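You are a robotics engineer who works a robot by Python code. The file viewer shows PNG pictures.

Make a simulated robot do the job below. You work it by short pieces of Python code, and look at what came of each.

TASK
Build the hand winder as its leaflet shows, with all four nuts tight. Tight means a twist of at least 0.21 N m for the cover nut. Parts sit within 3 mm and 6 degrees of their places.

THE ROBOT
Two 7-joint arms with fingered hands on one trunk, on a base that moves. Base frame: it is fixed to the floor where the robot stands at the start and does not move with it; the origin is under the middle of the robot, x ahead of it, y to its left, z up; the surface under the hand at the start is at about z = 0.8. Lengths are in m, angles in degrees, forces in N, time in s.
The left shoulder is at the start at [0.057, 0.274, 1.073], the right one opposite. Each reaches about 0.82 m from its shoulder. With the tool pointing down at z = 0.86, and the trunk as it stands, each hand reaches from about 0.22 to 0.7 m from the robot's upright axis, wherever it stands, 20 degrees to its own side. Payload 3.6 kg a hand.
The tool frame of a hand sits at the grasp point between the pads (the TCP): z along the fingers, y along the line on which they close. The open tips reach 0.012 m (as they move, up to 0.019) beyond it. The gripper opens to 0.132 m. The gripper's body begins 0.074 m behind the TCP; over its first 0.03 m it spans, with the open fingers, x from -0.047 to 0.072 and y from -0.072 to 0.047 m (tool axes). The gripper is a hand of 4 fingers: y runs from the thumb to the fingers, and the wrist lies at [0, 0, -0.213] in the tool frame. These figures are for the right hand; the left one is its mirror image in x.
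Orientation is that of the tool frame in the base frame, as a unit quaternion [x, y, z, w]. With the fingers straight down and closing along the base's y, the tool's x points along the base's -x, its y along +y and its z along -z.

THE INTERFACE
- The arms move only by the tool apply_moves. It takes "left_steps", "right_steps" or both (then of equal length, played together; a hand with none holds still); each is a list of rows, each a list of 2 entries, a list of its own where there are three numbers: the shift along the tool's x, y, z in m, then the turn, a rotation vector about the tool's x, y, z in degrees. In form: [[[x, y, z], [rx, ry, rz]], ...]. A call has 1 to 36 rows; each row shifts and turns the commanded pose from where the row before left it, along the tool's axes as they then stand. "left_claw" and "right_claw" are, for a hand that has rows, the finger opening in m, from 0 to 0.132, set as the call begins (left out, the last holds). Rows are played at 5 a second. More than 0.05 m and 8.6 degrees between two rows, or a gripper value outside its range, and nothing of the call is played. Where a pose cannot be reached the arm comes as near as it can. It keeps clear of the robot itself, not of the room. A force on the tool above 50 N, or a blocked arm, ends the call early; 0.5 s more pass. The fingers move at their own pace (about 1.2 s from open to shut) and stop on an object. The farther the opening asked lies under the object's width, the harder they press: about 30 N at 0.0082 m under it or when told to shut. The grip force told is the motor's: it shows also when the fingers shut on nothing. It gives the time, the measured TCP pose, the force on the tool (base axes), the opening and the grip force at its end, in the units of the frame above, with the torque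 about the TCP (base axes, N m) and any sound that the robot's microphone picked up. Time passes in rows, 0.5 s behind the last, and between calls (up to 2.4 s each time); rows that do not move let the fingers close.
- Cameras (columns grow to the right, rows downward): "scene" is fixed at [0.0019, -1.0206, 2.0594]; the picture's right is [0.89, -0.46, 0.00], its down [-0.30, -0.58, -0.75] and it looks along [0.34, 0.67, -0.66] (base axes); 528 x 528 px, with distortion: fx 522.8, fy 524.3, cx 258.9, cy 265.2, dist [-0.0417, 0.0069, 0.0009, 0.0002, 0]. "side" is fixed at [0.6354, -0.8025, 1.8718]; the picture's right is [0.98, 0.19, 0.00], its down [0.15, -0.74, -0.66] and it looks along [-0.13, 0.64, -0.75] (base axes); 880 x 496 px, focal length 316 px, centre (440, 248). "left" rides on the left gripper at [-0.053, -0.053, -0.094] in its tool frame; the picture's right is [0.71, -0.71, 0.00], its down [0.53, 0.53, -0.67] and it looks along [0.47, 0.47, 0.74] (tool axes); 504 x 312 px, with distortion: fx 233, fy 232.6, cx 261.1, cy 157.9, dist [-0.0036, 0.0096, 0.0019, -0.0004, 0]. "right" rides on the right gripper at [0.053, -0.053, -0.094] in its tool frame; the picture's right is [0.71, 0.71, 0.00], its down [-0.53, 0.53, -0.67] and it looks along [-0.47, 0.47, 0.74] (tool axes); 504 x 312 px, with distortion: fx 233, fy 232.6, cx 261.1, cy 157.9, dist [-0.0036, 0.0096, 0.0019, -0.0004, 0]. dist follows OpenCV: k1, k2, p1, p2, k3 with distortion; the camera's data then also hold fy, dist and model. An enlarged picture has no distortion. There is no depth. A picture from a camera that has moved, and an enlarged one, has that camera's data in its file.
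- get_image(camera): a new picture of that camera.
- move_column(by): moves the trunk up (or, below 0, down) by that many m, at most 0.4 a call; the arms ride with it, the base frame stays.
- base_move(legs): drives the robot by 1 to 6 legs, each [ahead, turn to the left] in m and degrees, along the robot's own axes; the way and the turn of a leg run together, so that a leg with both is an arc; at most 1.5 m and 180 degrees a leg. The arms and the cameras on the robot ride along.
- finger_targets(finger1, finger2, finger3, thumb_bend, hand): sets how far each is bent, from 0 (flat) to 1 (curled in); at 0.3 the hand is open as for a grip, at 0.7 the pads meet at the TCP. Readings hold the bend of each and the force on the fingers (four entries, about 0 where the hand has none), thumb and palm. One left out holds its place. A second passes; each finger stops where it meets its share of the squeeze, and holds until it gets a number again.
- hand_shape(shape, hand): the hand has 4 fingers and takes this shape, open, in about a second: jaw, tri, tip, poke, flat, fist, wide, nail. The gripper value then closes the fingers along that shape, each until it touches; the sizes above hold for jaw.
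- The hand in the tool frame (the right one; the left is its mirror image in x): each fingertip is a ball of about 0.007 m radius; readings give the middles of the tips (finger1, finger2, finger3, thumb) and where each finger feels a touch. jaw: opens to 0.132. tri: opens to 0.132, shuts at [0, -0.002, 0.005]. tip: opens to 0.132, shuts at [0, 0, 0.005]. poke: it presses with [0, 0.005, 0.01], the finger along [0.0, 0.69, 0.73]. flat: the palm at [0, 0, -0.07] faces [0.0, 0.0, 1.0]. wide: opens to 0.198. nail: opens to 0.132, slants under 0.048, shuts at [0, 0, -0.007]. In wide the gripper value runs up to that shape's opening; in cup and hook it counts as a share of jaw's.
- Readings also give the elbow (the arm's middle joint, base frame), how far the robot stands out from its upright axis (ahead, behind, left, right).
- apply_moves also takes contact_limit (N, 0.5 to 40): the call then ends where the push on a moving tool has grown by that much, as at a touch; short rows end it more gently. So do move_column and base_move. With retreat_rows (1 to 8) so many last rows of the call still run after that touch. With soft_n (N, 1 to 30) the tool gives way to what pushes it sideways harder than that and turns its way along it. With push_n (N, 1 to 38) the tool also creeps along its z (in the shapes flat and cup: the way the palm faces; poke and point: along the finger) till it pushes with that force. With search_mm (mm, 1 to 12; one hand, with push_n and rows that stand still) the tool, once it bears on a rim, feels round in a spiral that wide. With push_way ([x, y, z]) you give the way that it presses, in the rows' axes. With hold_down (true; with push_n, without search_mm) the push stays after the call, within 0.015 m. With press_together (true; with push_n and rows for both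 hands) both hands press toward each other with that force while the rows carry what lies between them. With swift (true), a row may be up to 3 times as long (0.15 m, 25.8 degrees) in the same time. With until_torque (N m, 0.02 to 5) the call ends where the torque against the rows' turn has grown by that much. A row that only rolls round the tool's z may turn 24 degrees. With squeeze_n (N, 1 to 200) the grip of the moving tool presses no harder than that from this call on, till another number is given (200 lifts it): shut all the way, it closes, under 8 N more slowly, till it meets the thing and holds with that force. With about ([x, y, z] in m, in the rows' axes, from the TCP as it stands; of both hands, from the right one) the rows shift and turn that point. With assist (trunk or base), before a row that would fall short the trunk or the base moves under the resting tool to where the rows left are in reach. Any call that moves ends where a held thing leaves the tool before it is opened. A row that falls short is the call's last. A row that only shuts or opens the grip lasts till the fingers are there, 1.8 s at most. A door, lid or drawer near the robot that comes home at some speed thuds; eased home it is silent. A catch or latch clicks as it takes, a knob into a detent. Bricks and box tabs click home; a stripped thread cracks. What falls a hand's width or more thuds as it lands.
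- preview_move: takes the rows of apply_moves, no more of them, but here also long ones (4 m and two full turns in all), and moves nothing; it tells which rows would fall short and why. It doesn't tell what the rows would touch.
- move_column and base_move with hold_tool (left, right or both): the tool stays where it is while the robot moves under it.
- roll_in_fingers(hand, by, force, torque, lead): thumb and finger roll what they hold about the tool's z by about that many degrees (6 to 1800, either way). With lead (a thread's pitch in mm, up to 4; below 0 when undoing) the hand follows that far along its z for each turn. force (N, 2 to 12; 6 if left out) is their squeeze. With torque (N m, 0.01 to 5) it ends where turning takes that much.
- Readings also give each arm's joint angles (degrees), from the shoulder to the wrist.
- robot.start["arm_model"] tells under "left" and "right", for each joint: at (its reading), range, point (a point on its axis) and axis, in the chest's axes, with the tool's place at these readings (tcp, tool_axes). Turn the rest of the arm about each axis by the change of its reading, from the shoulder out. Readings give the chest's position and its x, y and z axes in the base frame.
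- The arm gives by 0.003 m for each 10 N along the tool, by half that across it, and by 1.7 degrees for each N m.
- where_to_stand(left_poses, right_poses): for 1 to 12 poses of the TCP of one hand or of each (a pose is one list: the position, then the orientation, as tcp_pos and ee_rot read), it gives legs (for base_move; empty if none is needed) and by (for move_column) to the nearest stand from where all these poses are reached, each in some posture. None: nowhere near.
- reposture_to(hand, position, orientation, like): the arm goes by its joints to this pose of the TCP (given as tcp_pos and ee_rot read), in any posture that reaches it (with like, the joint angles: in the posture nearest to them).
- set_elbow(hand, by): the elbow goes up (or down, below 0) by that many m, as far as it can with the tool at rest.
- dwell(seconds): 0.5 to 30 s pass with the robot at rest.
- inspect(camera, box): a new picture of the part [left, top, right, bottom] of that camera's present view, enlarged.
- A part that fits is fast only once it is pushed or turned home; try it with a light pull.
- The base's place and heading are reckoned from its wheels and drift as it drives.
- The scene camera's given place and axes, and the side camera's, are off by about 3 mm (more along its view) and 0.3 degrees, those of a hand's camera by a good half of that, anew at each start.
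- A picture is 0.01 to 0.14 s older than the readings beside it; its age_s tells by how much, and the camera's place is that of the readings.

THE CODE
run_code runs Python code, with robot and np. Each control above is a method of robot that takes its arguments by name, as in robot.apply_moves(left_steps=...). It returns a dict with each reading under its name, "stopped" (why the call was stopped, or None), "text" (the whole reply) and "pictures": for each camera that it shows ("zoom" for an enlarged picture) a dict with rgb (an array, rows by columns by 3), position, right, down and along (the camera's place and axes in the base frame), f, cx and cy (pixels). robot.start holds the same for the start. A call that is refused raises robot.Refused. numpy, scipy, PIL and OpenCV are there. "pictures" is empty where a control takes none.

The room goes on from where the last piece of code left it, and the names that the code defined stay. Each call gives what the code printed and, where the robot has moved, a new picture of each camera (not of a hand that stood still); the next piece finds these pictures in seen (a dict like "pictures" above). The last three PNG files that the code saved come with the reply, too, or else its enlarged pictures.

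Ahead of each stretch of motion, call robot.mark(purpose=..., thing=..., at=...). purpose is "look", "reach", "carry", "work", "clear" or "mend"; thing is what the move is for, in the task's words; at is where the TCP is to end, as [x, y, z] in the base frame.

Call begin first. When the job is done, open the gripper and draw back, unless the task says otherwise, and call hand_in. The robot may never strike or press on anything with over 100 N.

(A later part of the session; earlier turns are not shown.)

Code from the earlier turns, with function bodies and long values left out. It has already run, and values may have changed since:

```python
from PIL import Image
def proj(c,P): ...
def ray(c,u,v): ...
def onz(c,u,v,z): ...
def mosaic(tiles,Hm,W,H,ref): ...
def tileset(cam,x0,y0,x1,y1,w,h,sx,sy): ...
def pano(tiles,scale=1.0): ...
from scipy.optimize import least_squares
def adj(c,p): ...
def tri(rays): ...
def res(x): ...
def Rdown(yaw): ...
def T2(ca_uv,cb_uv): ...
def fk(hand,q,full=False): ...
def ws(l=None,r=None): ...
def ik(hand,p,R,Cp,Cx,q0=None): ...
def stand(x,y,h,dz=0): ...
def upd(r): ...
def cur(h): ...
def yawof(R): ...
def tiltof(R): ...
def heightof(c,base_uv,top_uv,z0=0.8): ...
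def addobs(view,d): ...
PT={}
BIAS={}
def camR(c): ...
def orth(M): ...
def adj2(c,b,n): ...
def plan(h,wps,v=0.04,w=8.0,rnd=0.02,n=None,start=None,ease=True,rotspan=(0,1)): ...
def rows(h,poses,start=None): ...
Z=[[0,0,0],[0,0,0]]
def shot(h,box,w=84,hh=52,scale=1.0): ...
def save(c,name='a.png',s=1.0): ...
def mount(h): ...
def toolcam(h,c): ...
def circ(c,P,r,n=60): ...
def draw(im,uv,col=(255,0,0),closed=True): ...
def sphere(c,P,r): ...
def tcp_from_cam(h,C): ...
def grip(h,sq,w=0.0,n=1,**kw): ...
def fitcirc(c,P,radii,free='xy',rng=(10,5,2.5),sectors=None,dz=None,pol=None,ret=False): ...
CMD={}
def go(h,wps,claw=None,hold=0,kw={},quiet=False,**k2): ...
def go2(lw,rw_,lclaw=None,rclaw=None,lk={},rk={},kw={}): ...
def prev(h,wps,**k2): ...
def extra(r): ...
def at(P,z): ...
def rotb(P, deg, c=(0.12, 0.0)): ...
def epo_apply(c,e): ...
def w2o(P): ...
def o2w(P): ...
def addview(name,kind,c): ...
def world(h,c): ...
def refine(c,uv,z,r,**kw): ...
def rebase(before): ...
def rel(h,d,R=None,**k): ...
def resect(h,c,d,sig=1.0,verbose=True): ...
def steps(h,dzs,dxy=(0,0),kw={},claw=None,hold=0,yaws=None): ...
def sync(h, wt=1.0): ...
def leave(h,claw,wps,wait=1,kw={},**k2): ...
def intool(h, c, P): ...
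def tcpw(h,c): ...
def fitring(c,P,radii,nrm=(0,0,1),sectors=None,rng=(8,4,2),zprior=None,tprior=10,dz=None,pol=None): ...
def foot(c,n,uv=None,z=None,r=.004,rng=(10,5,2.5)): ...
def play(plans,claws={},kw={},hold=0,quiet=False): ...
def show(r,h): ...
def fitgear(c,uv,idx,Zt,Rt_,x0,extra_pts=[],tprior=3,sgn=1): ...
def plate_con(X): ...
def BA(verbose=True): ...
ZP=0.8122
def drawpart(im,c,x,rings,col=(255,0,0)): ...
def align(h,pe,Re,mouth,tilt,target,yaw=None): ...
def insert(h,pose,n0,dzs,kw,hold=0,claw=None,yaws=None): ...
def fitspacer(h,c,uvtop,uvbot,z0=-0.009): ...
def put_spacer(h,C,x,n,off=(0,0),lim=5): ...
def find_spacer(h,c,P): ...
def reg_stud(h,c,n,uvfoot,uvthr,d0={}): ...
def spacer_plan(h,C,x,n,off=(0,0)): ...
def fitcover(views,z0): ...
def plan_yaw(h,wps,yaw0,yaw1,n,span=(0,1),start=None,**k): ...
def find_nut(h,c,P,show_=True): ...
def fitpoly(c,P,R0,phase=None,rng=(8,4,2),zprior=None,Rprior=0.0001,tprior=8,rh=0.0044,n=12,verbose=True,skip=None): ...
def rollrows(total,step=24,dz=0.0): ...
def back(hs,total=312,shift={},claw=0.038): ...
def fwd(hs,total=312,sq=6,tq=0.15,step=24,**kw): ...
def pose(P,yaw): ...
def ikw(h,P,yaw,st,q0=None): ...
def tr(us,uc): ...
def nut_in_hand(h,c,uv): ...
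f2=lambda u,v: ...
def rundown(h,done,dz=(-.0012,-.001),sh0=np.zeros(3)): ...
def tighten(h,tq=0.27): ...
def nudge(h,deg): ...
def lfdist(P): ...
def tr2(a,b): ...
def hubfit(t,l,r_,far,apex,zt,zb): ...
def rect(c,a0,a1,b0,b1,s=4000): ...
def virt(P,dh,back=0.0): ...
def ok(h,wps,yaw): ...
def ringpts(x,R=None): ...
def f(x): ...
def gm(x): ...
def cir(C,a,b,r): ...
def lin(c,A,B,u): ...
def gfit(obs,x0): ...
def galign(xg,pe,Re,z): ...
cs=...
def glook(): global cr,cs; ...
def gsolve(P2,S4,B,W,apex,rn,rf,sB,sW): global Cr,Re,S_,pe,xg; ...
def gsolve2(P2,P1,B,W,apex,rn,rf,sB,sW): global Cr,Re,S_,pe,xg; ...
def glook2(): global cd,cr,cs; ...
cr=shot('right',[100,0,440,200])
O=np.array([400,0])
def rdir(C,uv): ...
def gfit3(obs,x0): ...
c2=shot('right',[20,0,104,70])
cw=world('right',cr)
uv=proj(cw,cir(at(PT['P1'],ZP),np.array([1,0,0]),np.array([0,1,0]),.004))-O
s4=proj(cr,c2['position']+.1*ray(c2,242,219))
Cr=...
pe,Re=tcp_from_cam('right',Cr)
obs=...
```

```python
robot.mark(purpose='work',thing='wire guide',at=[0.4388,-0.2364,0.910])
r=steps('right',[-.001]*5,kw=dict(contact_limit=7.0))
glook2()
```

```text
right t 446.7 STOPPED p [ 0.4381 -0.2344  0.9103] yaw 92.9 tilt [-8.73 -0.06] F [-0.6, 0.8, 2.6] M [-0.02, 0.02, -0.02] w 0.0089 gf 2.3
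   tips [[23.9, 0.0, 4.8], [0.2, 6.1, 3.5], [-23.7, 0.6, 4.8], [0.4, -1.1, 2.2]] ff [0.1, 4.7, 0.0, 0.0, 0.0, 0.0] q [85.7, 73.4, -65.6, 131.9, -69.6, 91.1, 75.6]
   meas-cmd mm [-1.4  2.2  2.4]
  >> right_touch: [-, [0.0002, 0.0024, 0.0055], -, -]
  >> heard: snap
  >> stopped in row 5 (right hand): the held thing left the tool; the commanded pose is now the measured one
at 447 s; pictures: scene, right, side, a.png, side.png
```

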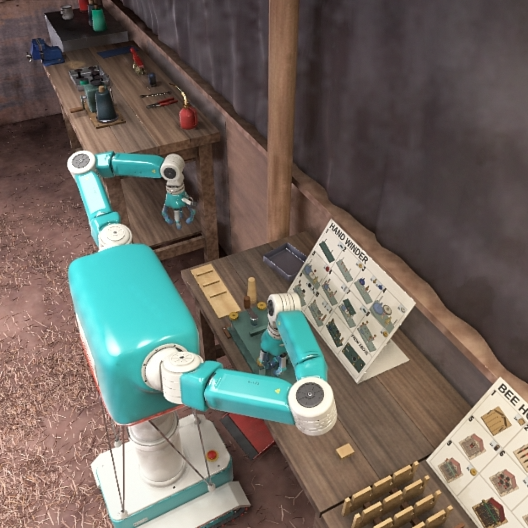

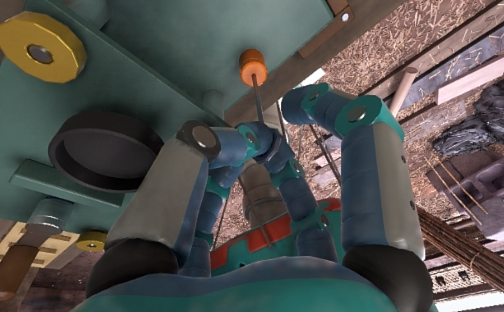

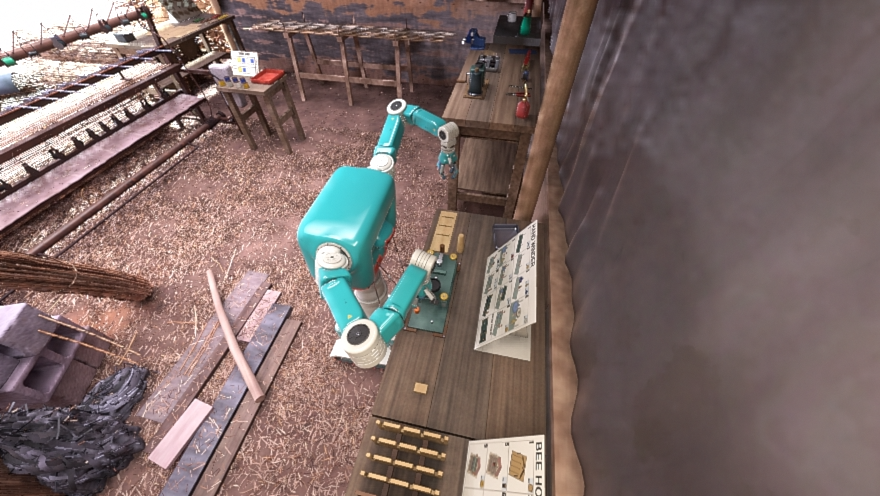

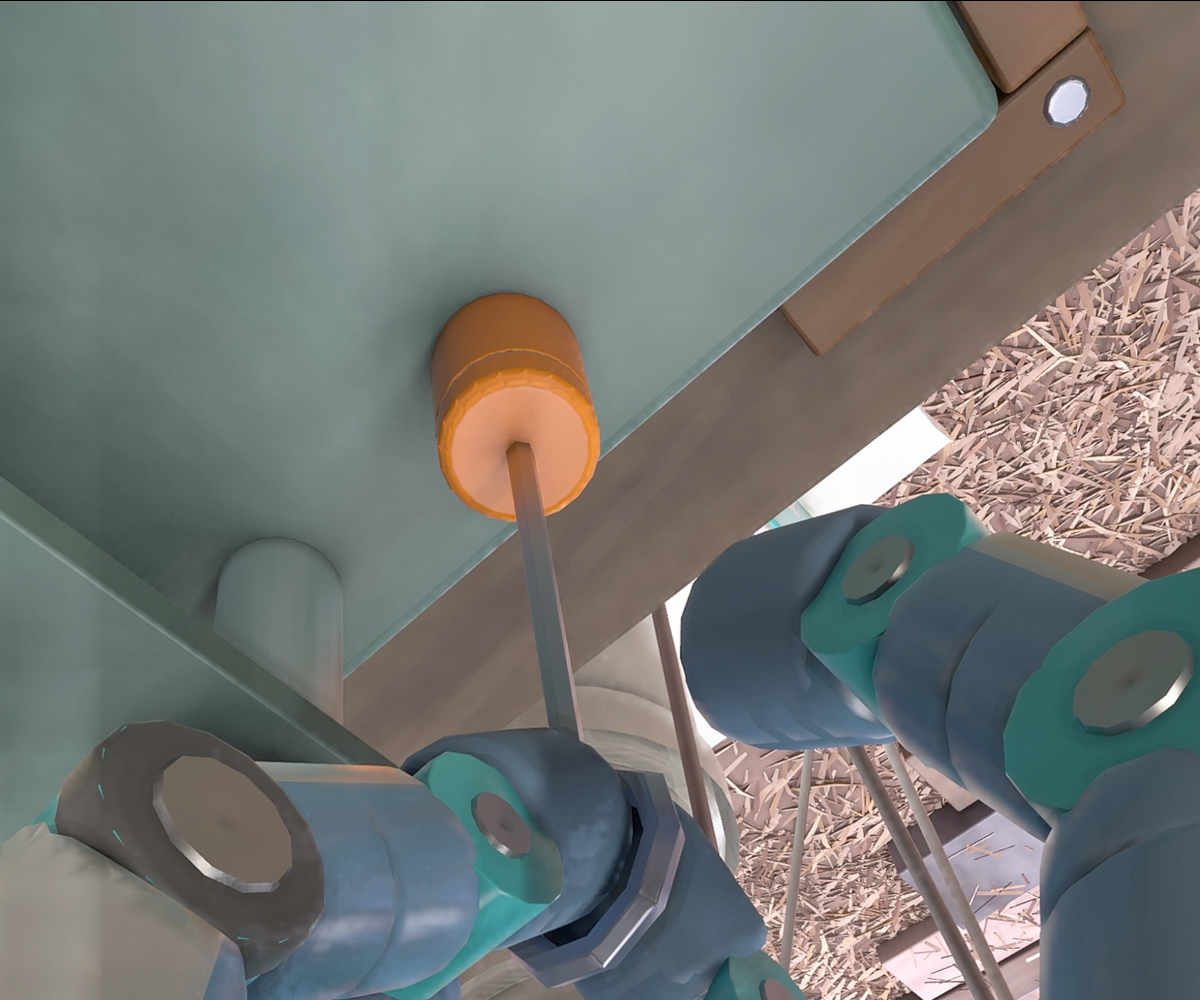

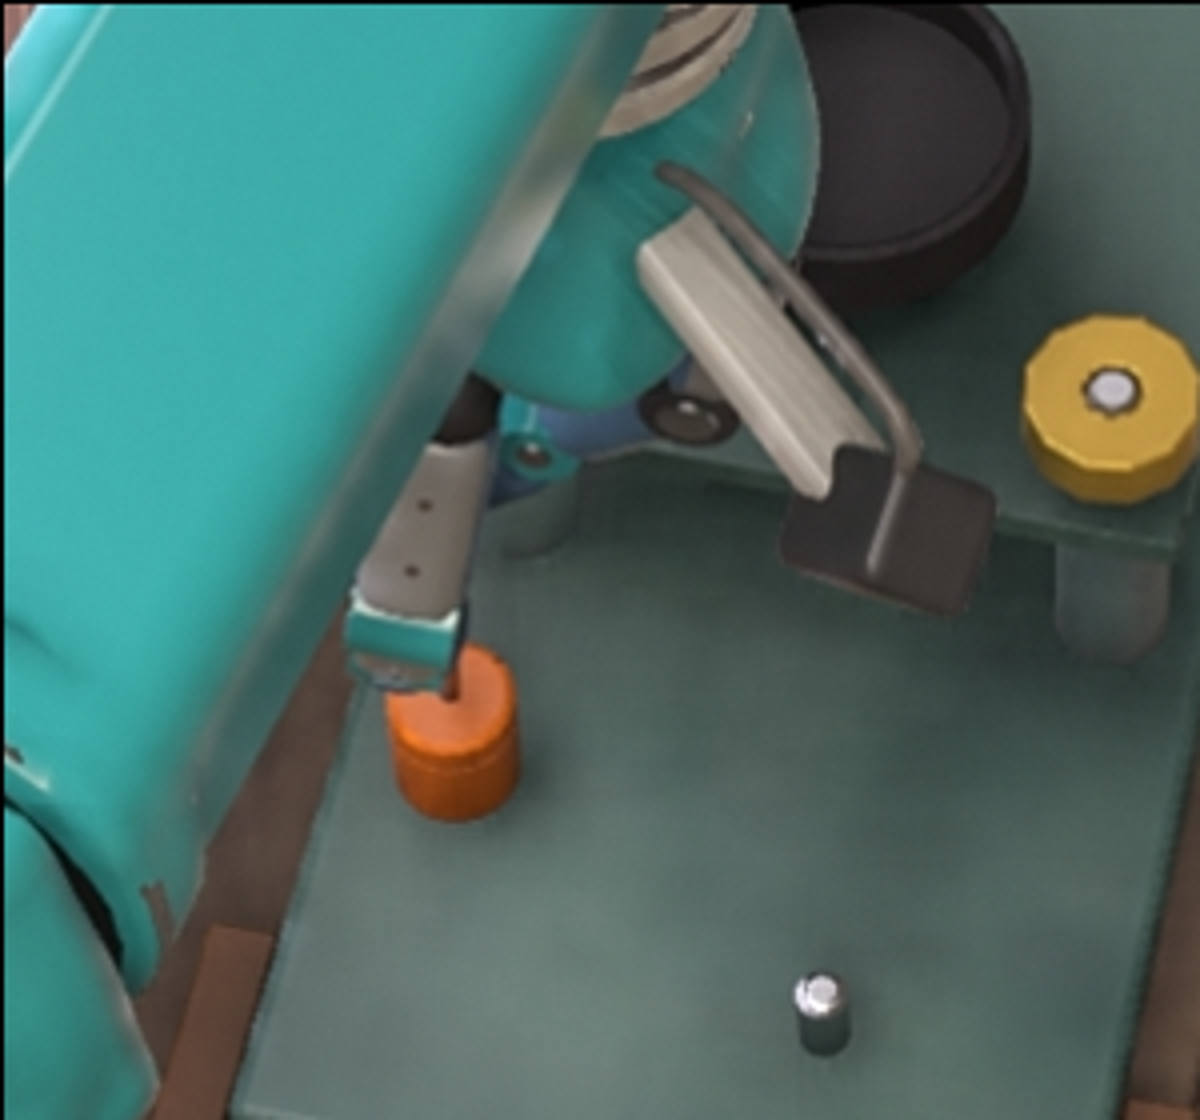

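```python
robot.mark(purpose='clear',thing='wire guide',at=[0.445,-0.23,0.955])
r=upd(robot.apply_moves(right_steps=[Z],right_claw=0.05,squeeze_n=9));show(r,'right');extra(r)
glook2()
```

```text
right t 447.5  p [ 0.4386 -0.2343  0.9083] yaw 93.0 tilt [-8.72 -0.06] F [-0.1, 0.4, 0.9] M [0.0, -0.04, -0.03] w 0.05 gf 0.1
   tips [[31.6, -0.5, 6.4], [0.4, 32.4, 5.5], [-30.3, -0.4, 5.2], [0.5, -30.4, 5.1]] ff [0.0, 0.1, 0.0, 0.0, 0.0, 0.0] q [85.6, 73.3, -65.7, 132.0, -69.8, 91.0, 75.6]
  >> left_mean force: [-0.44, -0.22, -0.01]
  >> right_mean force: [-0.07, -0.22, 1.27]
at 448 s; pictures: scene, right, side, a.png, side.png
```

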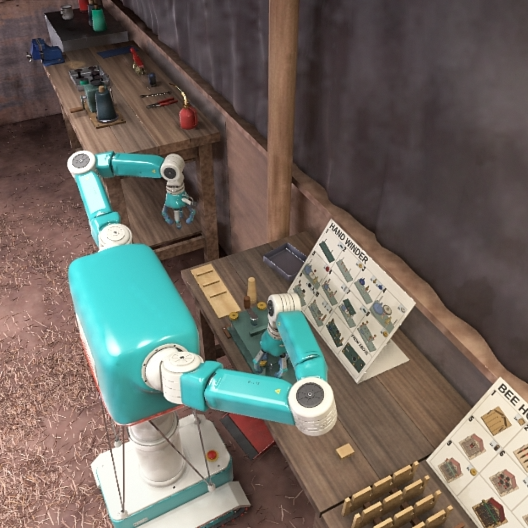

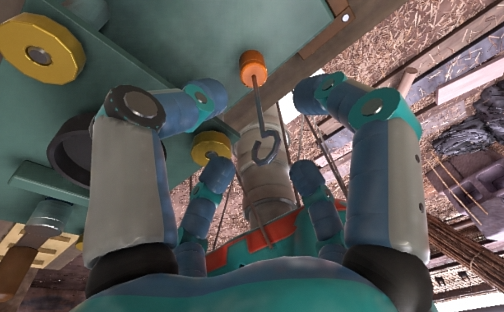

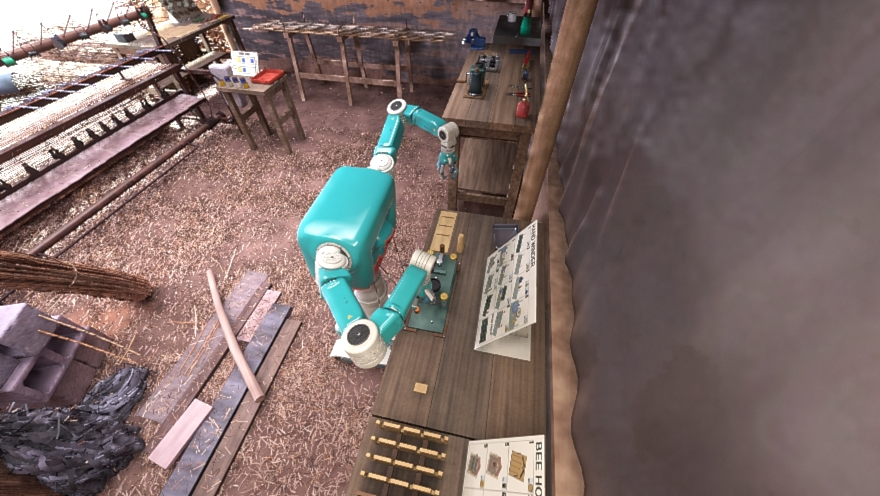

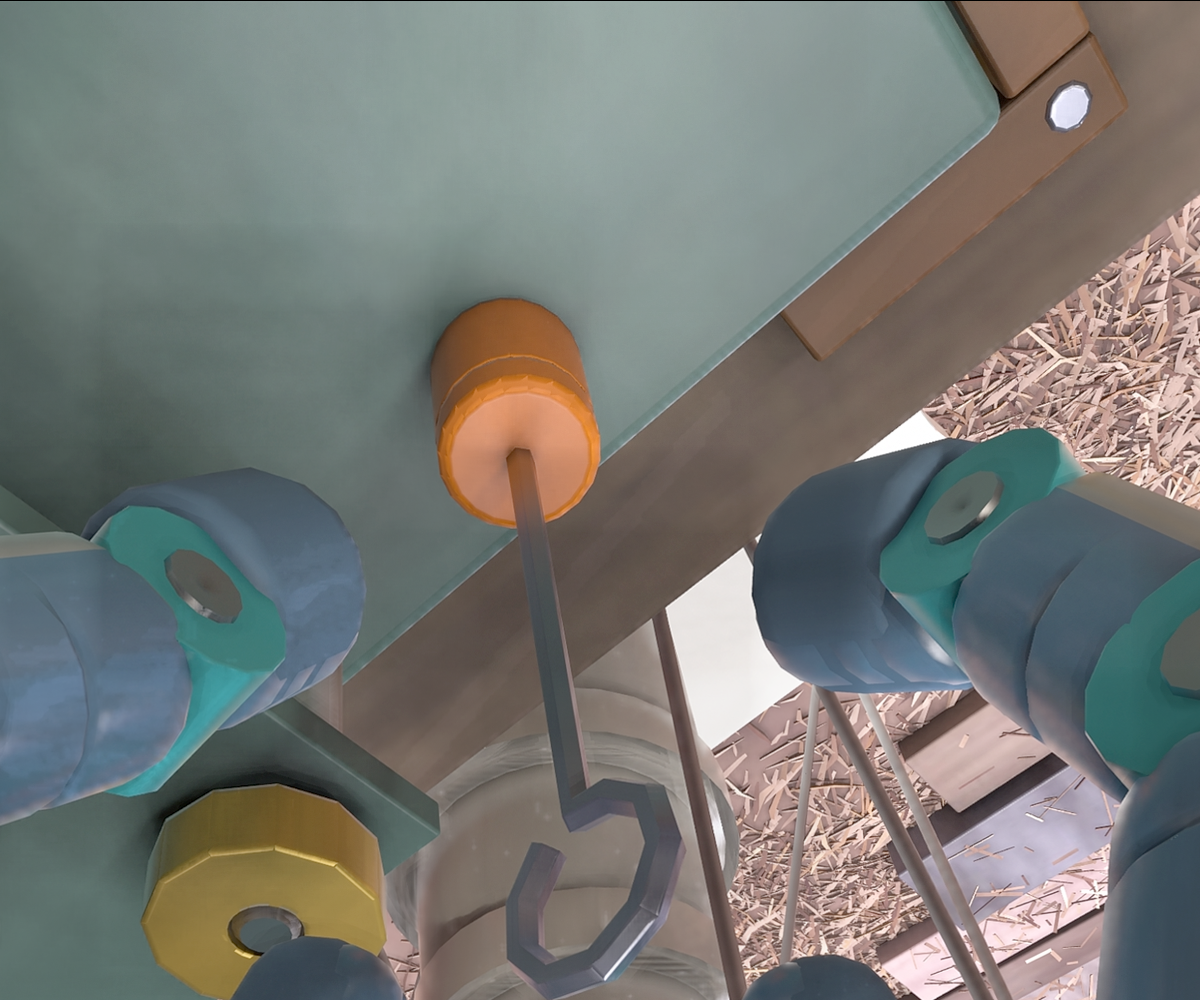

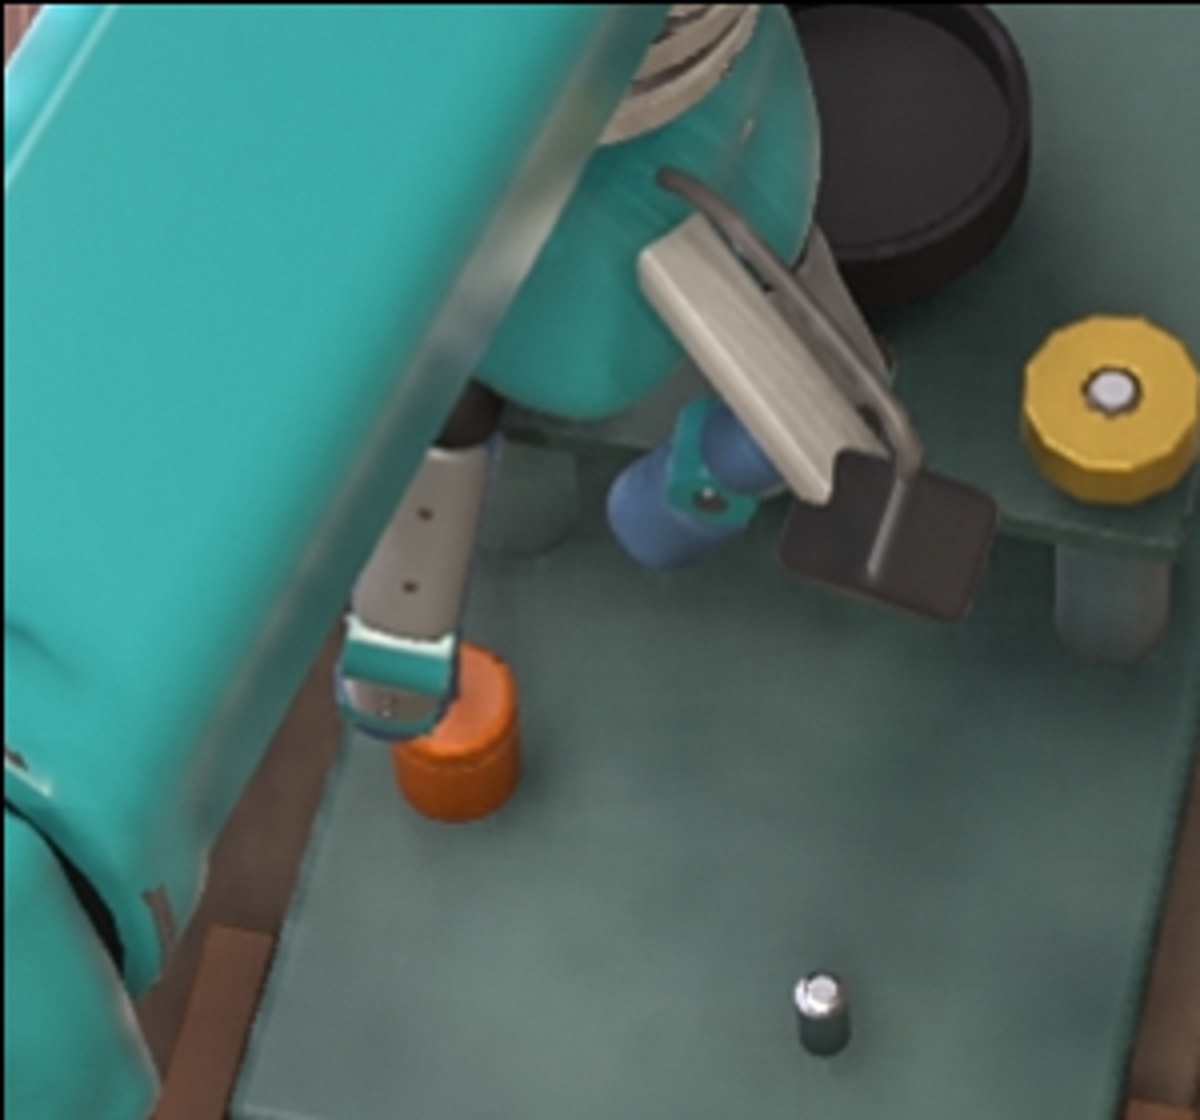

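```python
c2=shot('right',[0,20,84,90]);s4g=proj(world('right',c2),at(PT['S4'],.8785));print(s4g);Image.fromarray(c2['rgb']).save('b.png')
Cr=resect('right',cr,{(0.408,-0.3055,0.806):O+np.array([1068.5,106]),tuple(at(PT['S3'],.8785)):O+np.array([268,934]),tuple(at(PT['P1'],.8339)):O+np.array([519,455])},2.0)
pe,Re=tcp_from_cam('right',Cr);print(pe,yawof(Re),tiltof(Re))
obs=dict(B=O+(519,455),W=163,apex=298,St=O+(565,730),V=np.array([(667,785),(685,845),(665,921),(605,981),(549,1000)])+O)
xg=gfit3(obs,np.r_[pe+[0,0,-.003],0,0,-np.pi/2])
for yw in (95,110,125,135,150):
    pl=plan('right',[(.444,-.234,.965),(.52,-.10,.965),((.547,.1065,.94),Rdown(yw))],start=CMD['right'],rnd=.035,rotspan=(.1,1))
    pl2=pl+[(np.array([.547,.1065,z]),Rdown(yw)) for z in (.91,.88)]
    t=robot.preview_move(right_steps=rows('right',pl2,CMD['right']))['text'];print(yw,len(pl),t[:300].split('\n')[0])
```

```text
[225.5631 198.5913]
resect [ 0.7  0.3 -2.1] [ 0.01 -0.11 -0.02] res [-0.9 -0.2  0.  -1.1  0.5  0.6]
[ 0.4383 -0.2339  0.9063] 92.77404582580765 [-8.6078 -0.1013]
res [ 0.4  2.3  2.4 -1.5  0.4 -2.5 -1.2 -0.7  2.5  0.4  1.4  2.4 -1.4  0.6 -3.3]
C [ 0.4343 -0.2342  0.9067] n [ 0.0077 -0.0054 -1.    ] tilt 0.5 ring dir -88.9 mouth [ 0.435  -0.2347  0.8117]
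in tool [0.0001 0.0041 0.0002] [ 0.0112 -0.1575  0.9875] mouth-pin [ -0.1   0.2 -13.8]
95 13 every row is in reach
110 13 every row is in reach
125 13 every row is in reach
135 13 every row is in reach
150 13 every row is in reach
at 448 s; pictures: scene, side, b.png
```

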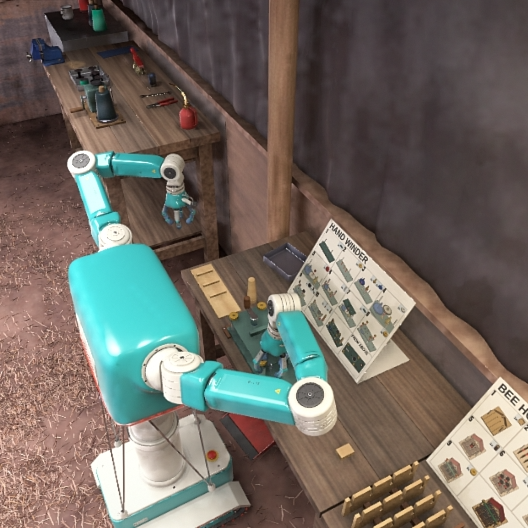

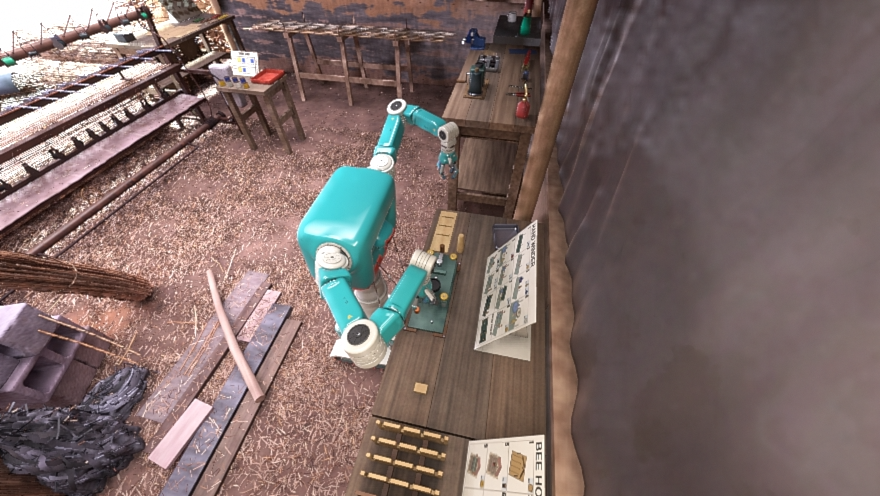

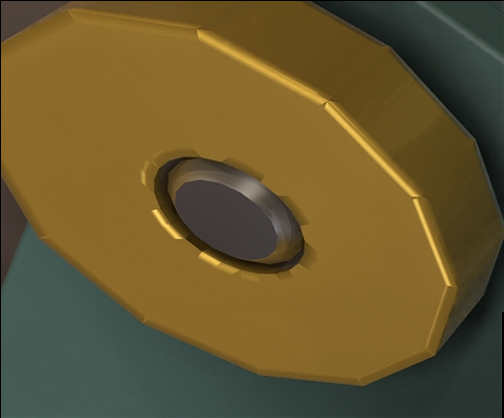

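```python
robot.mark(purpose='reach',thing='wooden cone',at=[0.547,0.1065,0.885])
pl=plan('right',[(.444,-.234,.965),(.535,-.03,.968),(.548,.1055,.955),((.548,.1055,.922),Rdown(110))],start=CMD['right'],rnd=.035,rotspan=(.1,.9))
print(len(pl));r=play({'right':pl},{},{})
cr=shot('right',[100,0,440,200]);Image.fromarray((255*(cr['rgb']/255.)**.7).astype(np.uint8)[:1000,300:1700]).save('a.png')
cs=shot('side',[398,280,448,325],w=146,hh=82);a_=cs['rgb'][:280,:300];Image.fromarray(a_).resize((a_.shape[1]*4,a_.shape[0]*4),Image.BICUBIC).save('side.png')
```

```text
13
right t 450.5  p [0.5514 0.1041 0.9198] yaw 109.6 tilt [ 0. -0.] F [-0.2, -0.2, 0.5] M [0.01, 0.01, 0.02] w 0.0498 gf 0.1
   tips [[31.6, -0.5, 6.4], [0.4, 31.9, 5.1], [-32.3, -0.1, 4.7], [0.6, -32.3, 4.7]] ff [0.0, 0.1, 0.1, 0.0, 0.1, 0.0] q [106.9, 8.6, -72.7, 66.1, -81.1, 92.1, 60.6]
   meas-cmd mm [ 3.4 -1.4 -2.2]
at 450 s; pictures: scene, right, side, a.png, side.png
```

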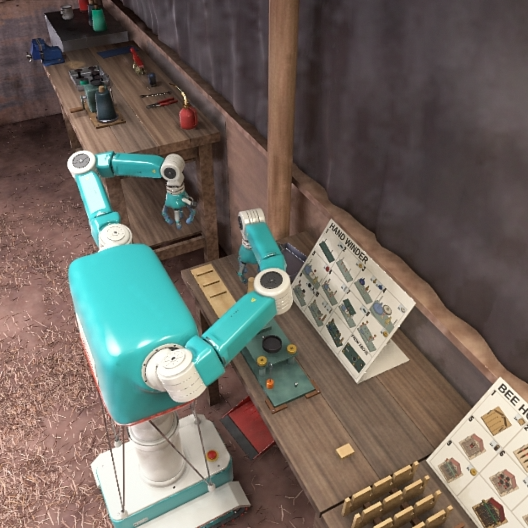

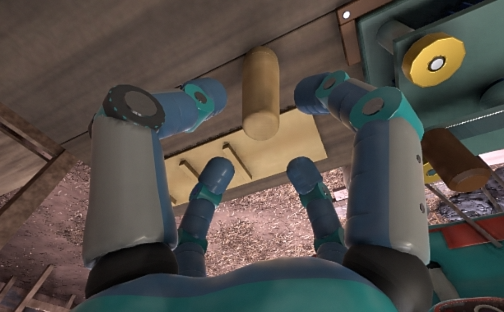

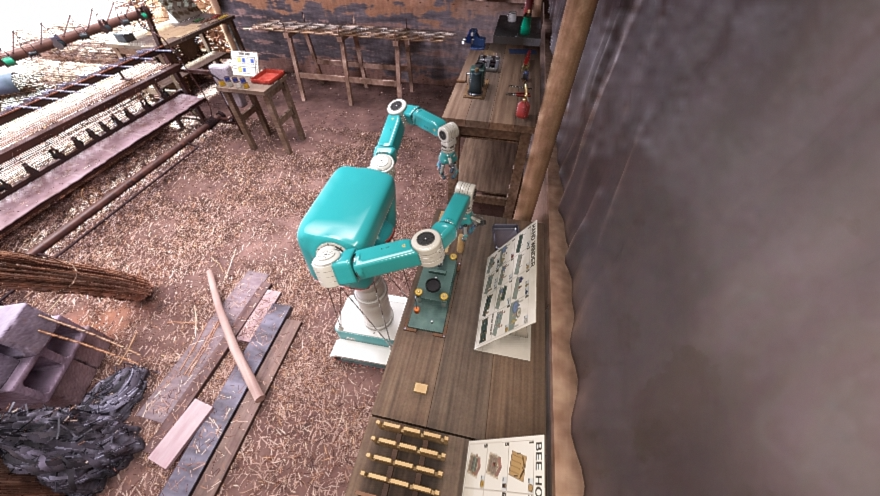

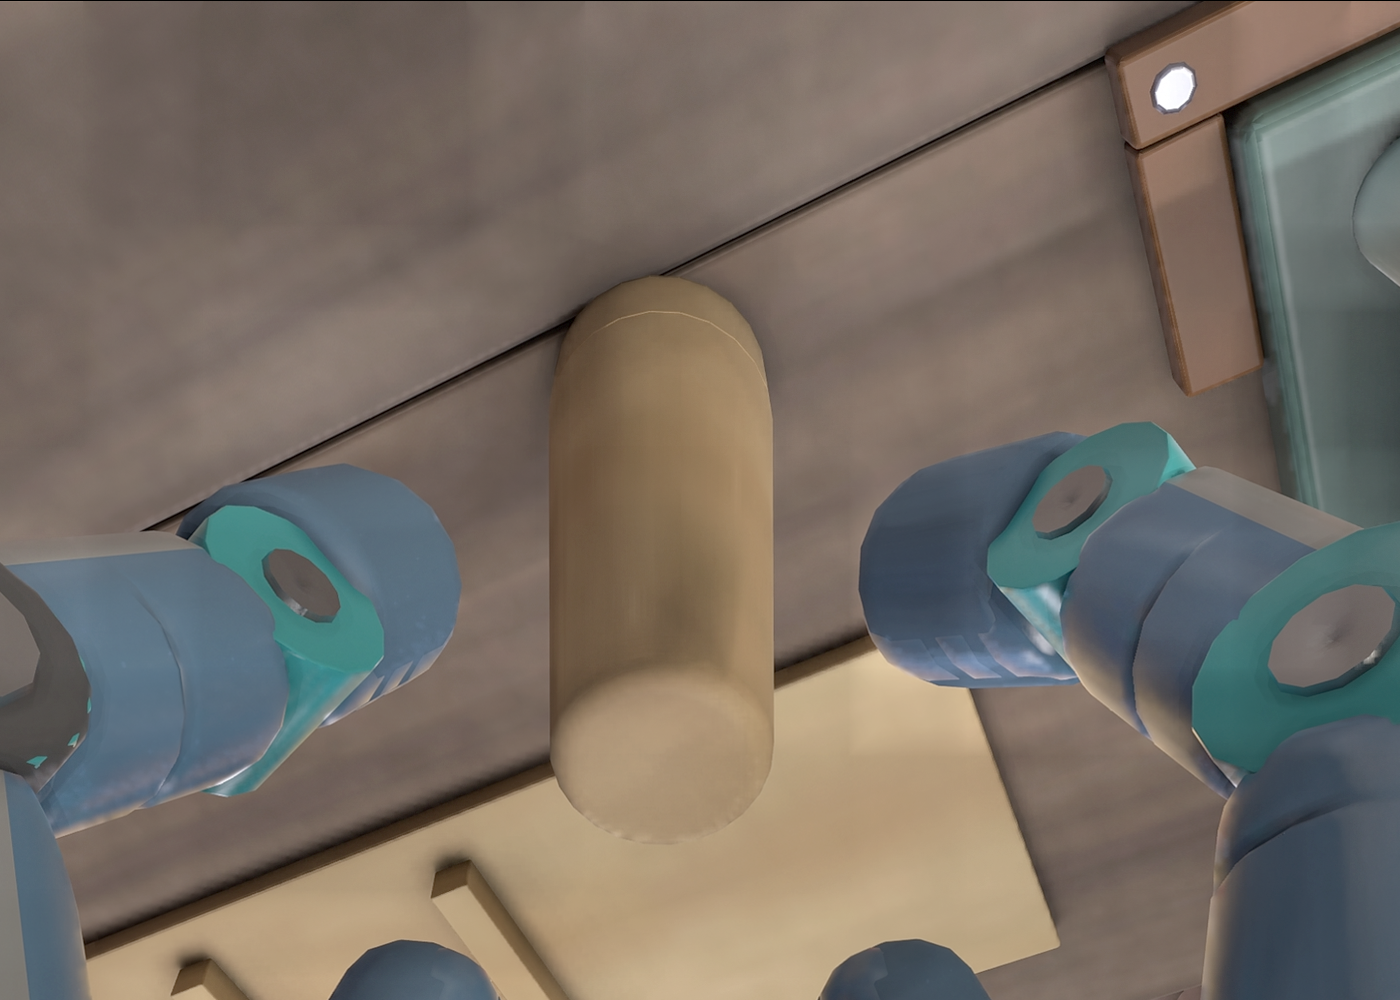

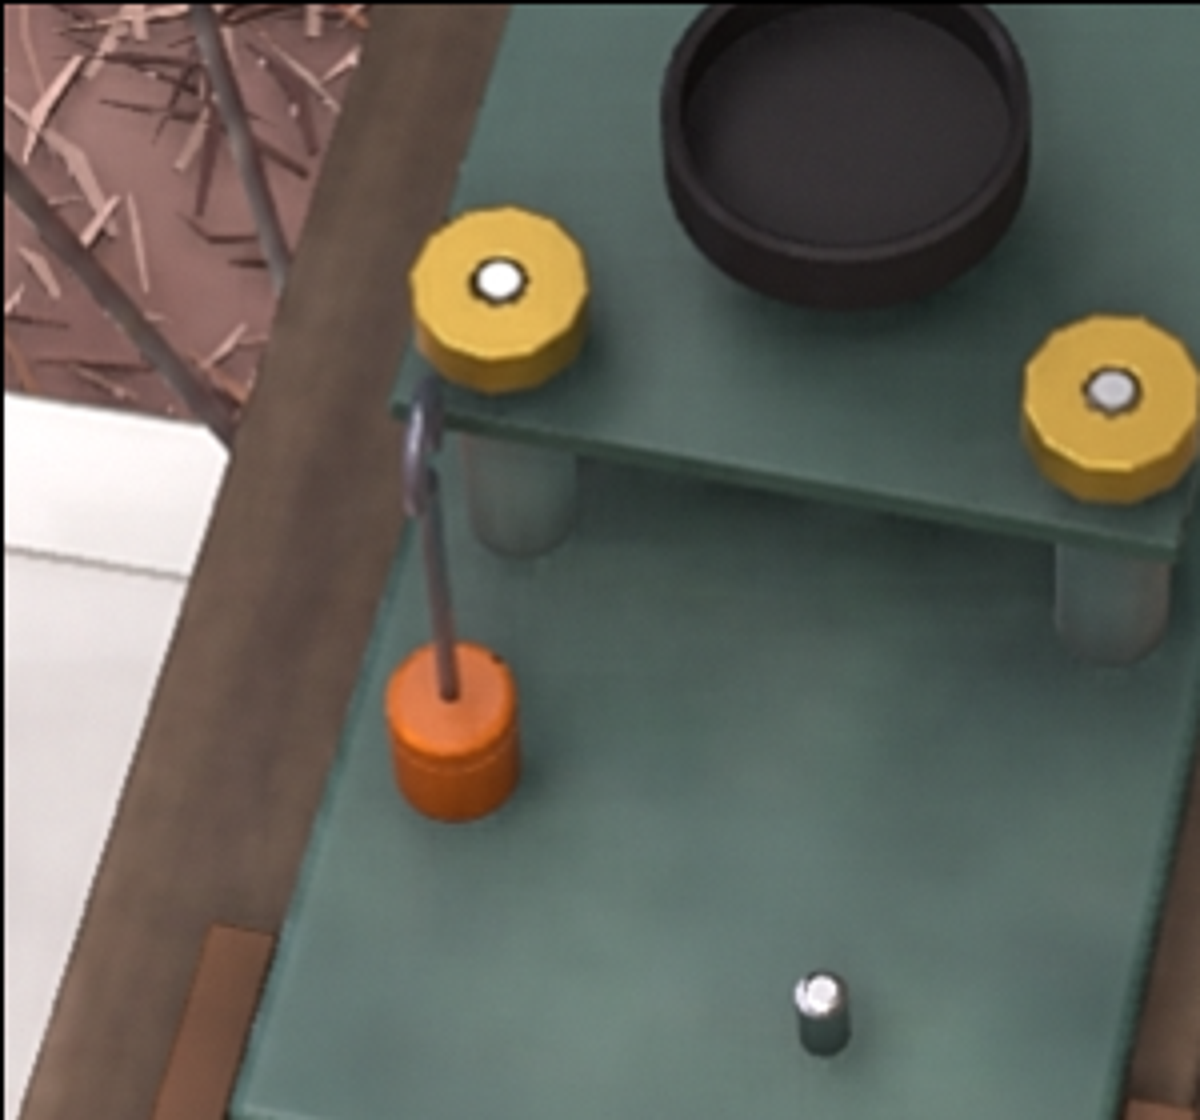

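```python
O3=np.array([300,0])
Cr=resect('right',cr,{(0.5554,0.0299,0.8062):O3+np.array([1174,87])},3.0)
pe,Re=tcp_from_cam('right',Cr);print(pe,yawof(Re),tiltof(Re))
ex,ey=np.array([1.,0,0]),np.array([0,1.,0])
def f(x):
    b=proj(Cr,cir(np.array([x[0],x[1],.7992]),ex,ey,x[2]))-O3
    s=proj(Cr,cir(np.array([x[0],x[1],x[5]]),ex,ey,x[2]))-O3
    t=proj(Cr,cir(np.array([x[0],x[1],x[4]-.001]),ex,ey,x[3]))-O3
    return [b[:,1].min()-276,s[:,1].min()-311,s[:,0].min()-549.5,s[:,0].max()-772,t[:,0].min()-551,t[:,0].max()-773,t[:,1].max()-845,(x[4]-.8974)*1e3*2]
s=least_squares(f,[.547,.1065,.016,.01,.897,.815],x_scale=1e-3);print(s.x,np.round(s.fun,1));xc=s.x
print('cone - tcp',(xc[:2]-pe[:2])*1e3)
```

```text
resect [ 0.6  0.6 -0.3] [ 0.05 -0.06 -0.  ] res [-0.5 -0.2]
[0.5506 0.1057 0.9217] 109.67607691619966 [-0.0092  0.1552]
[0.5463 0.1074 0.0162 0.0112 0.8987 0.8139] [ 1.3 -0.2  0.2  1.4 -0.9 -0.2 -0.9  2.5]
cone - tcp [-4.2407  1.6851]
at 450 s; pictures: none, as the robot has not moved
```

```python
tgp=np.array([CMD['right'][0][0]-.0030,CMD['right'][0][1]+.0012,.872])
pl=plan('right',[(tgp[0],tgp[1],.902),(tgp,None)],start=CMD['right'],n=6)
r=play({'right':pl},{'right':0.044},{})
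cr=shot('right',[100,0,440,312]);Image.fromarray((255*(cr['rgb']/255.)**.7).astype(np.uint8)[:1400,300:1700]).resize((1050,1050)).save('a.png')
```

```text
right t 451.9  p [0.5475 0.1036 0.8697] yaw 109.6 tilt [0.07 0.09] F [-0.2, -0.5, 0.2] M [-0.01, -0.03, 0.01] w 0.0428 gf 0.0
   tips [[29.0, -0.1, 5.3], [0.1, 28.2, 4.4], [-27.3, -0.3, 6.2], [0.4, -28.8, 4.9]] ff [0.1, 0.0, 0.0, 0.0, 0.0, 0.0] q [102.5, 7.5, -76.0, 68.1, -84.2, 87.7, 61.9]
   meas-cmd mm [ 2.5 -3.1 -2.3]
at 452 s; pictures: scene, right, side, a.png
```

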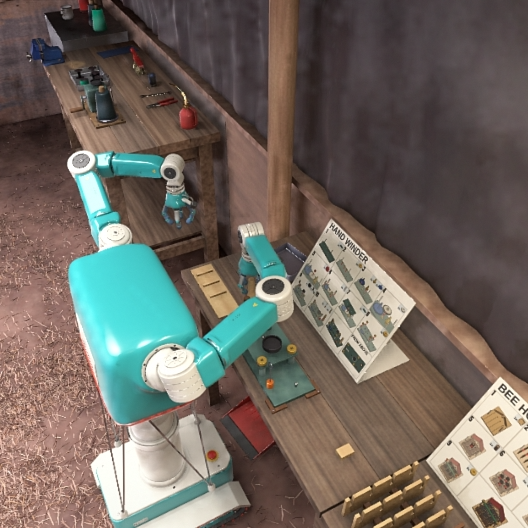

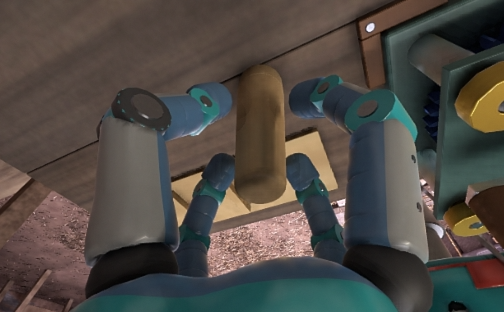

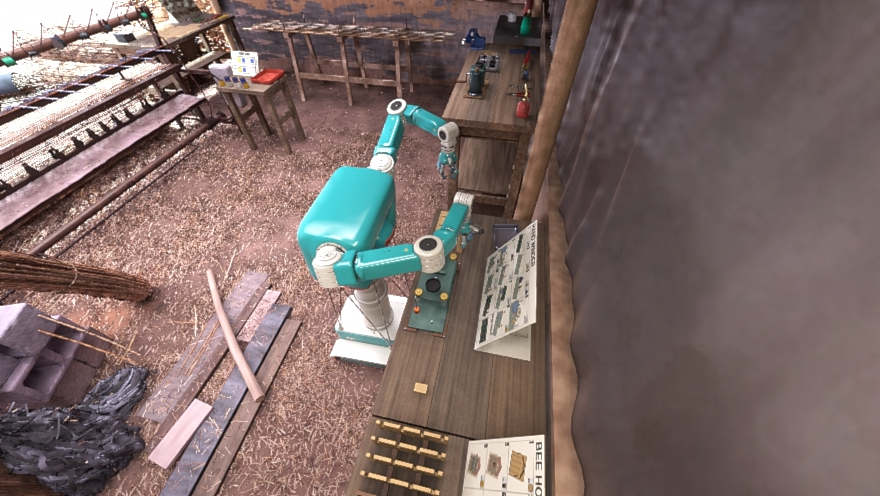

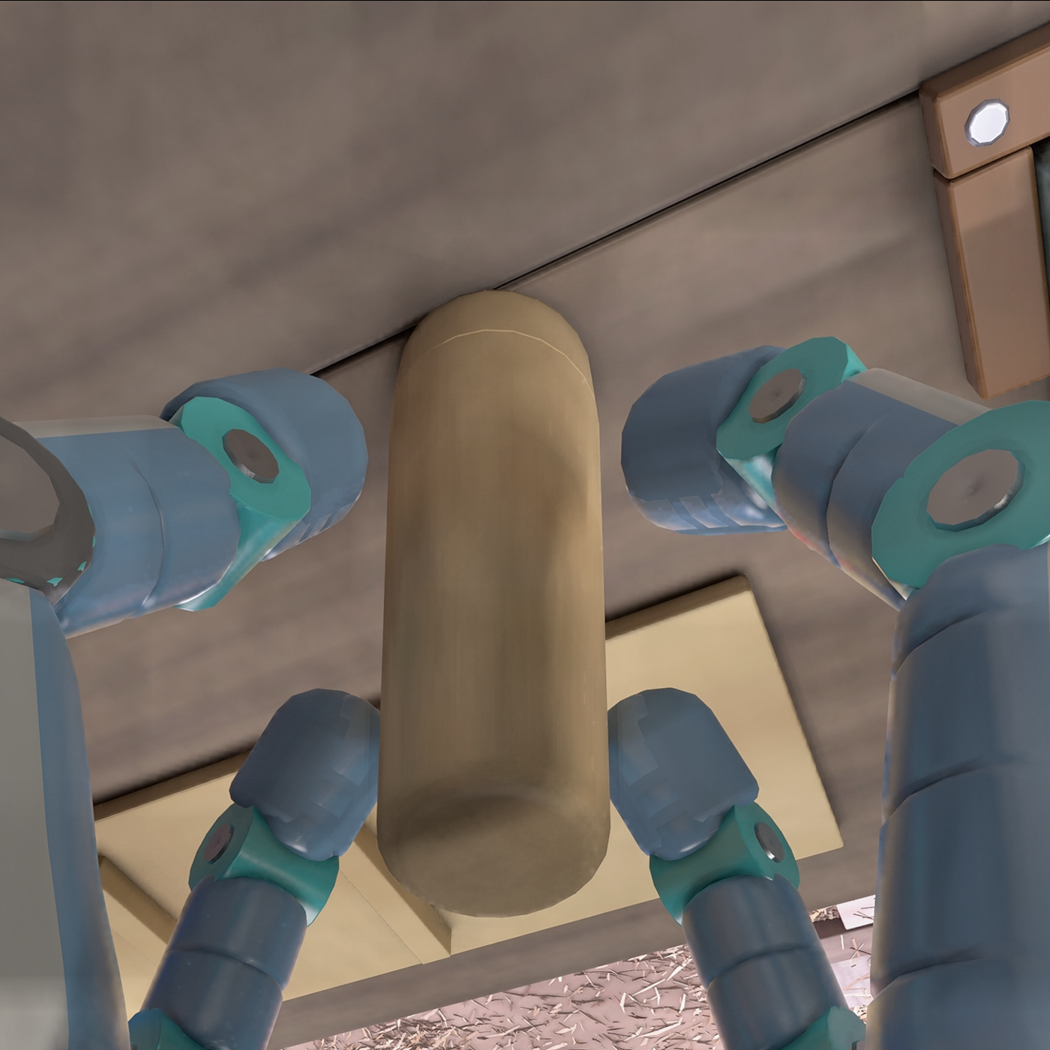

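```python
k=4/3
Cr=resect('right',cr,{(0.5554,0.0299,0.8062):O3+k*np.array([987,122])},3.0)
pe,Re=tcp_from_cam('right',Cr);print(pe,yawof(Re),tiltof(Re))
def f(x):
    b=proj(Cr,cir(np.array([x[0],x[1],.7992]),ex,ey,.0162))-O3
    s=proj(Cr,cir(np.array([x[0],x[1],xc[5]]),ex,ey,.0162))-O3
    t=proj(Cr,cir(np.array([x[0],x[1],x[2]-.001]),ex,ey,x[3]))-O3
    return [b[:,1].min()-290*k,s[:,1].min()-330*k,(s[:,0].min()+s[:,0].max())/2-494*k,t[:,0].min()-377*k,t[:,0].max()-610.5*k,t[:,1].max()-917*k]
s=least_squares(f,[.547,.1065,.898,.011],x_scale=1e-3);print(s.x,np.round(s.fun,1))
off=(s.x[:2]-pe[:2])*1e3;print('cone - tcp',off)
if np.linalg.norm(off)<1.8: grip('right',10,n=2)
```

```text
resect [ 0.1  0.8 -0.3] [ 0.05 -0.01 -0.02] res [-0.4  0. ]
[0.5479 0.1066 0.87  ] 109.65890994087498 [-0.0103  0.0775]
[0.5466 0.1072 0.8985 0.0111] [ 1.5 -1.4  0.  -0.  -0.  -0. ]
cone - tcp [-1.2741  0.529 ]
right t 453.6  p [0.5475 0.1035 0.8698] yaw 109.6 tilt [0.07 0.09] F [0.6, -0.3, -0.7] M [0.0, 0.01, 0.02] w 0.021 gf 6.9
   tips [[18.5, 0.5, 4.7], [-0.3, 16.5, 6.4], [-15.8, -0.3, 4.7], [-0.1, -16.0, 5.3]] ff [7.7, 8.3, 8.2, 0.0, 8.3, 0.0] q [102.5, 7.5, -76.0, 68.1, -84.2, 87.7, 61.9]
  >> left_mean force: [0.04, 0.17, 0.12]
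  >> right_mean force: [-0.09, -0.11, 0.29]
  >> right_touch: [[0.0145, 0.0001, 0.0049], [0.0001, 0.0131, 0.0062], [-0.012, -0.0002, 0.0063], [0.0003, -0.0126, 0.0047]]
at 454 s; pictures: scene, right, side
```

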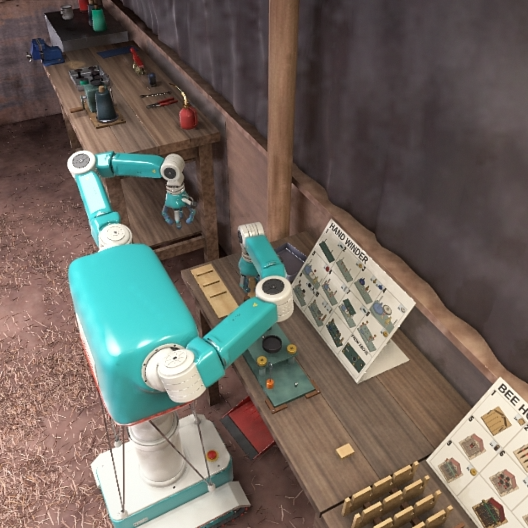

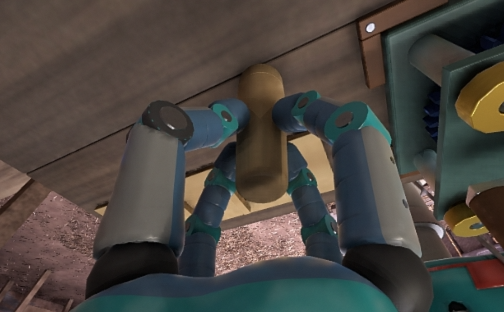

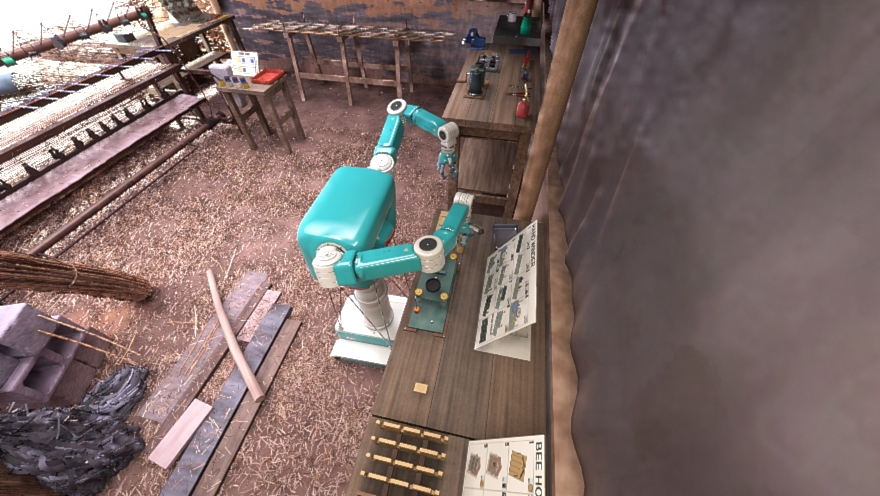

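```python
robot.mark(purpose='carry',thing='wooden cone',at=[0.5006,-0.2688,0.884])
p=CMD['right'][0]
pl=plan('right',[(p[0]+.002,p[1],.978),(.550,-.17,.978),(.5016,-.2698,.975),((.5016,-.2698,.9225),Rdown(110))],start=CMD['right'],rnd=.04,v=.035)
print(len(pl));t=robot.preview_move(right_steps=rows('right',pl,CMD['right']))['text'];print(t.split('\n')[0])
if t.startswith('every'):
    r=play({'right':pl},{},{},hold=0)
    def clook():
        global cr,cs
        cr=shot('right',[60,0,470,230]);Image.fromarray((255*(cr['rgb']/255.)**.7).astype(np.uint8)).save('full3.png')
        Image.fromarray((255*(cr['rgb']/255.)**.7).astype(np.uint8)[:1300,600:1800]).save('a.png')
        cs=shot('side',[398,280,448,325],w=146,hh=82);a_=cs['rgb'][:280,:300];Image.fromarray(a_).resize((a_.shape[1]*4,a_.shape[0]*4),Image.BICUBIC).save('side.png')
    clook()
```

```text
17
every row is in reach
right t 457.5  p [ 0.4999 -0.2717  0.921 ] yaw 109.7 tilt [ 0. -0.] F [-1.0, -0.1, -0.5] M [0.0, -0.02, -0.02] w 0.0215 gf 6.9
   tips [[18.5, 0.5, 4.7], [-0.3, 16.5, 6.4], [-16.7, 0.1, 5.6], [-0.1, -16.0, 5.3]] ff [6.8, 6.8, 7.0, 0.0, 6.9, 0.1] q [85.3, 78.3, -64.6, 125.5, -76.4, 91.0, 47.9]
   meas-cmd mm [-1.7 -1.9 -1.5]
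  >> right_touch: [[0.0148, -0.0001, 0.0055], [-0.0002, 0.0132, 0.0063], [-0.0107, 0.001, 0.0067], [0.0003, -0.0126, 0.0059]]
at 457 s; pictures: scene, right, side, a.png, side.png
```

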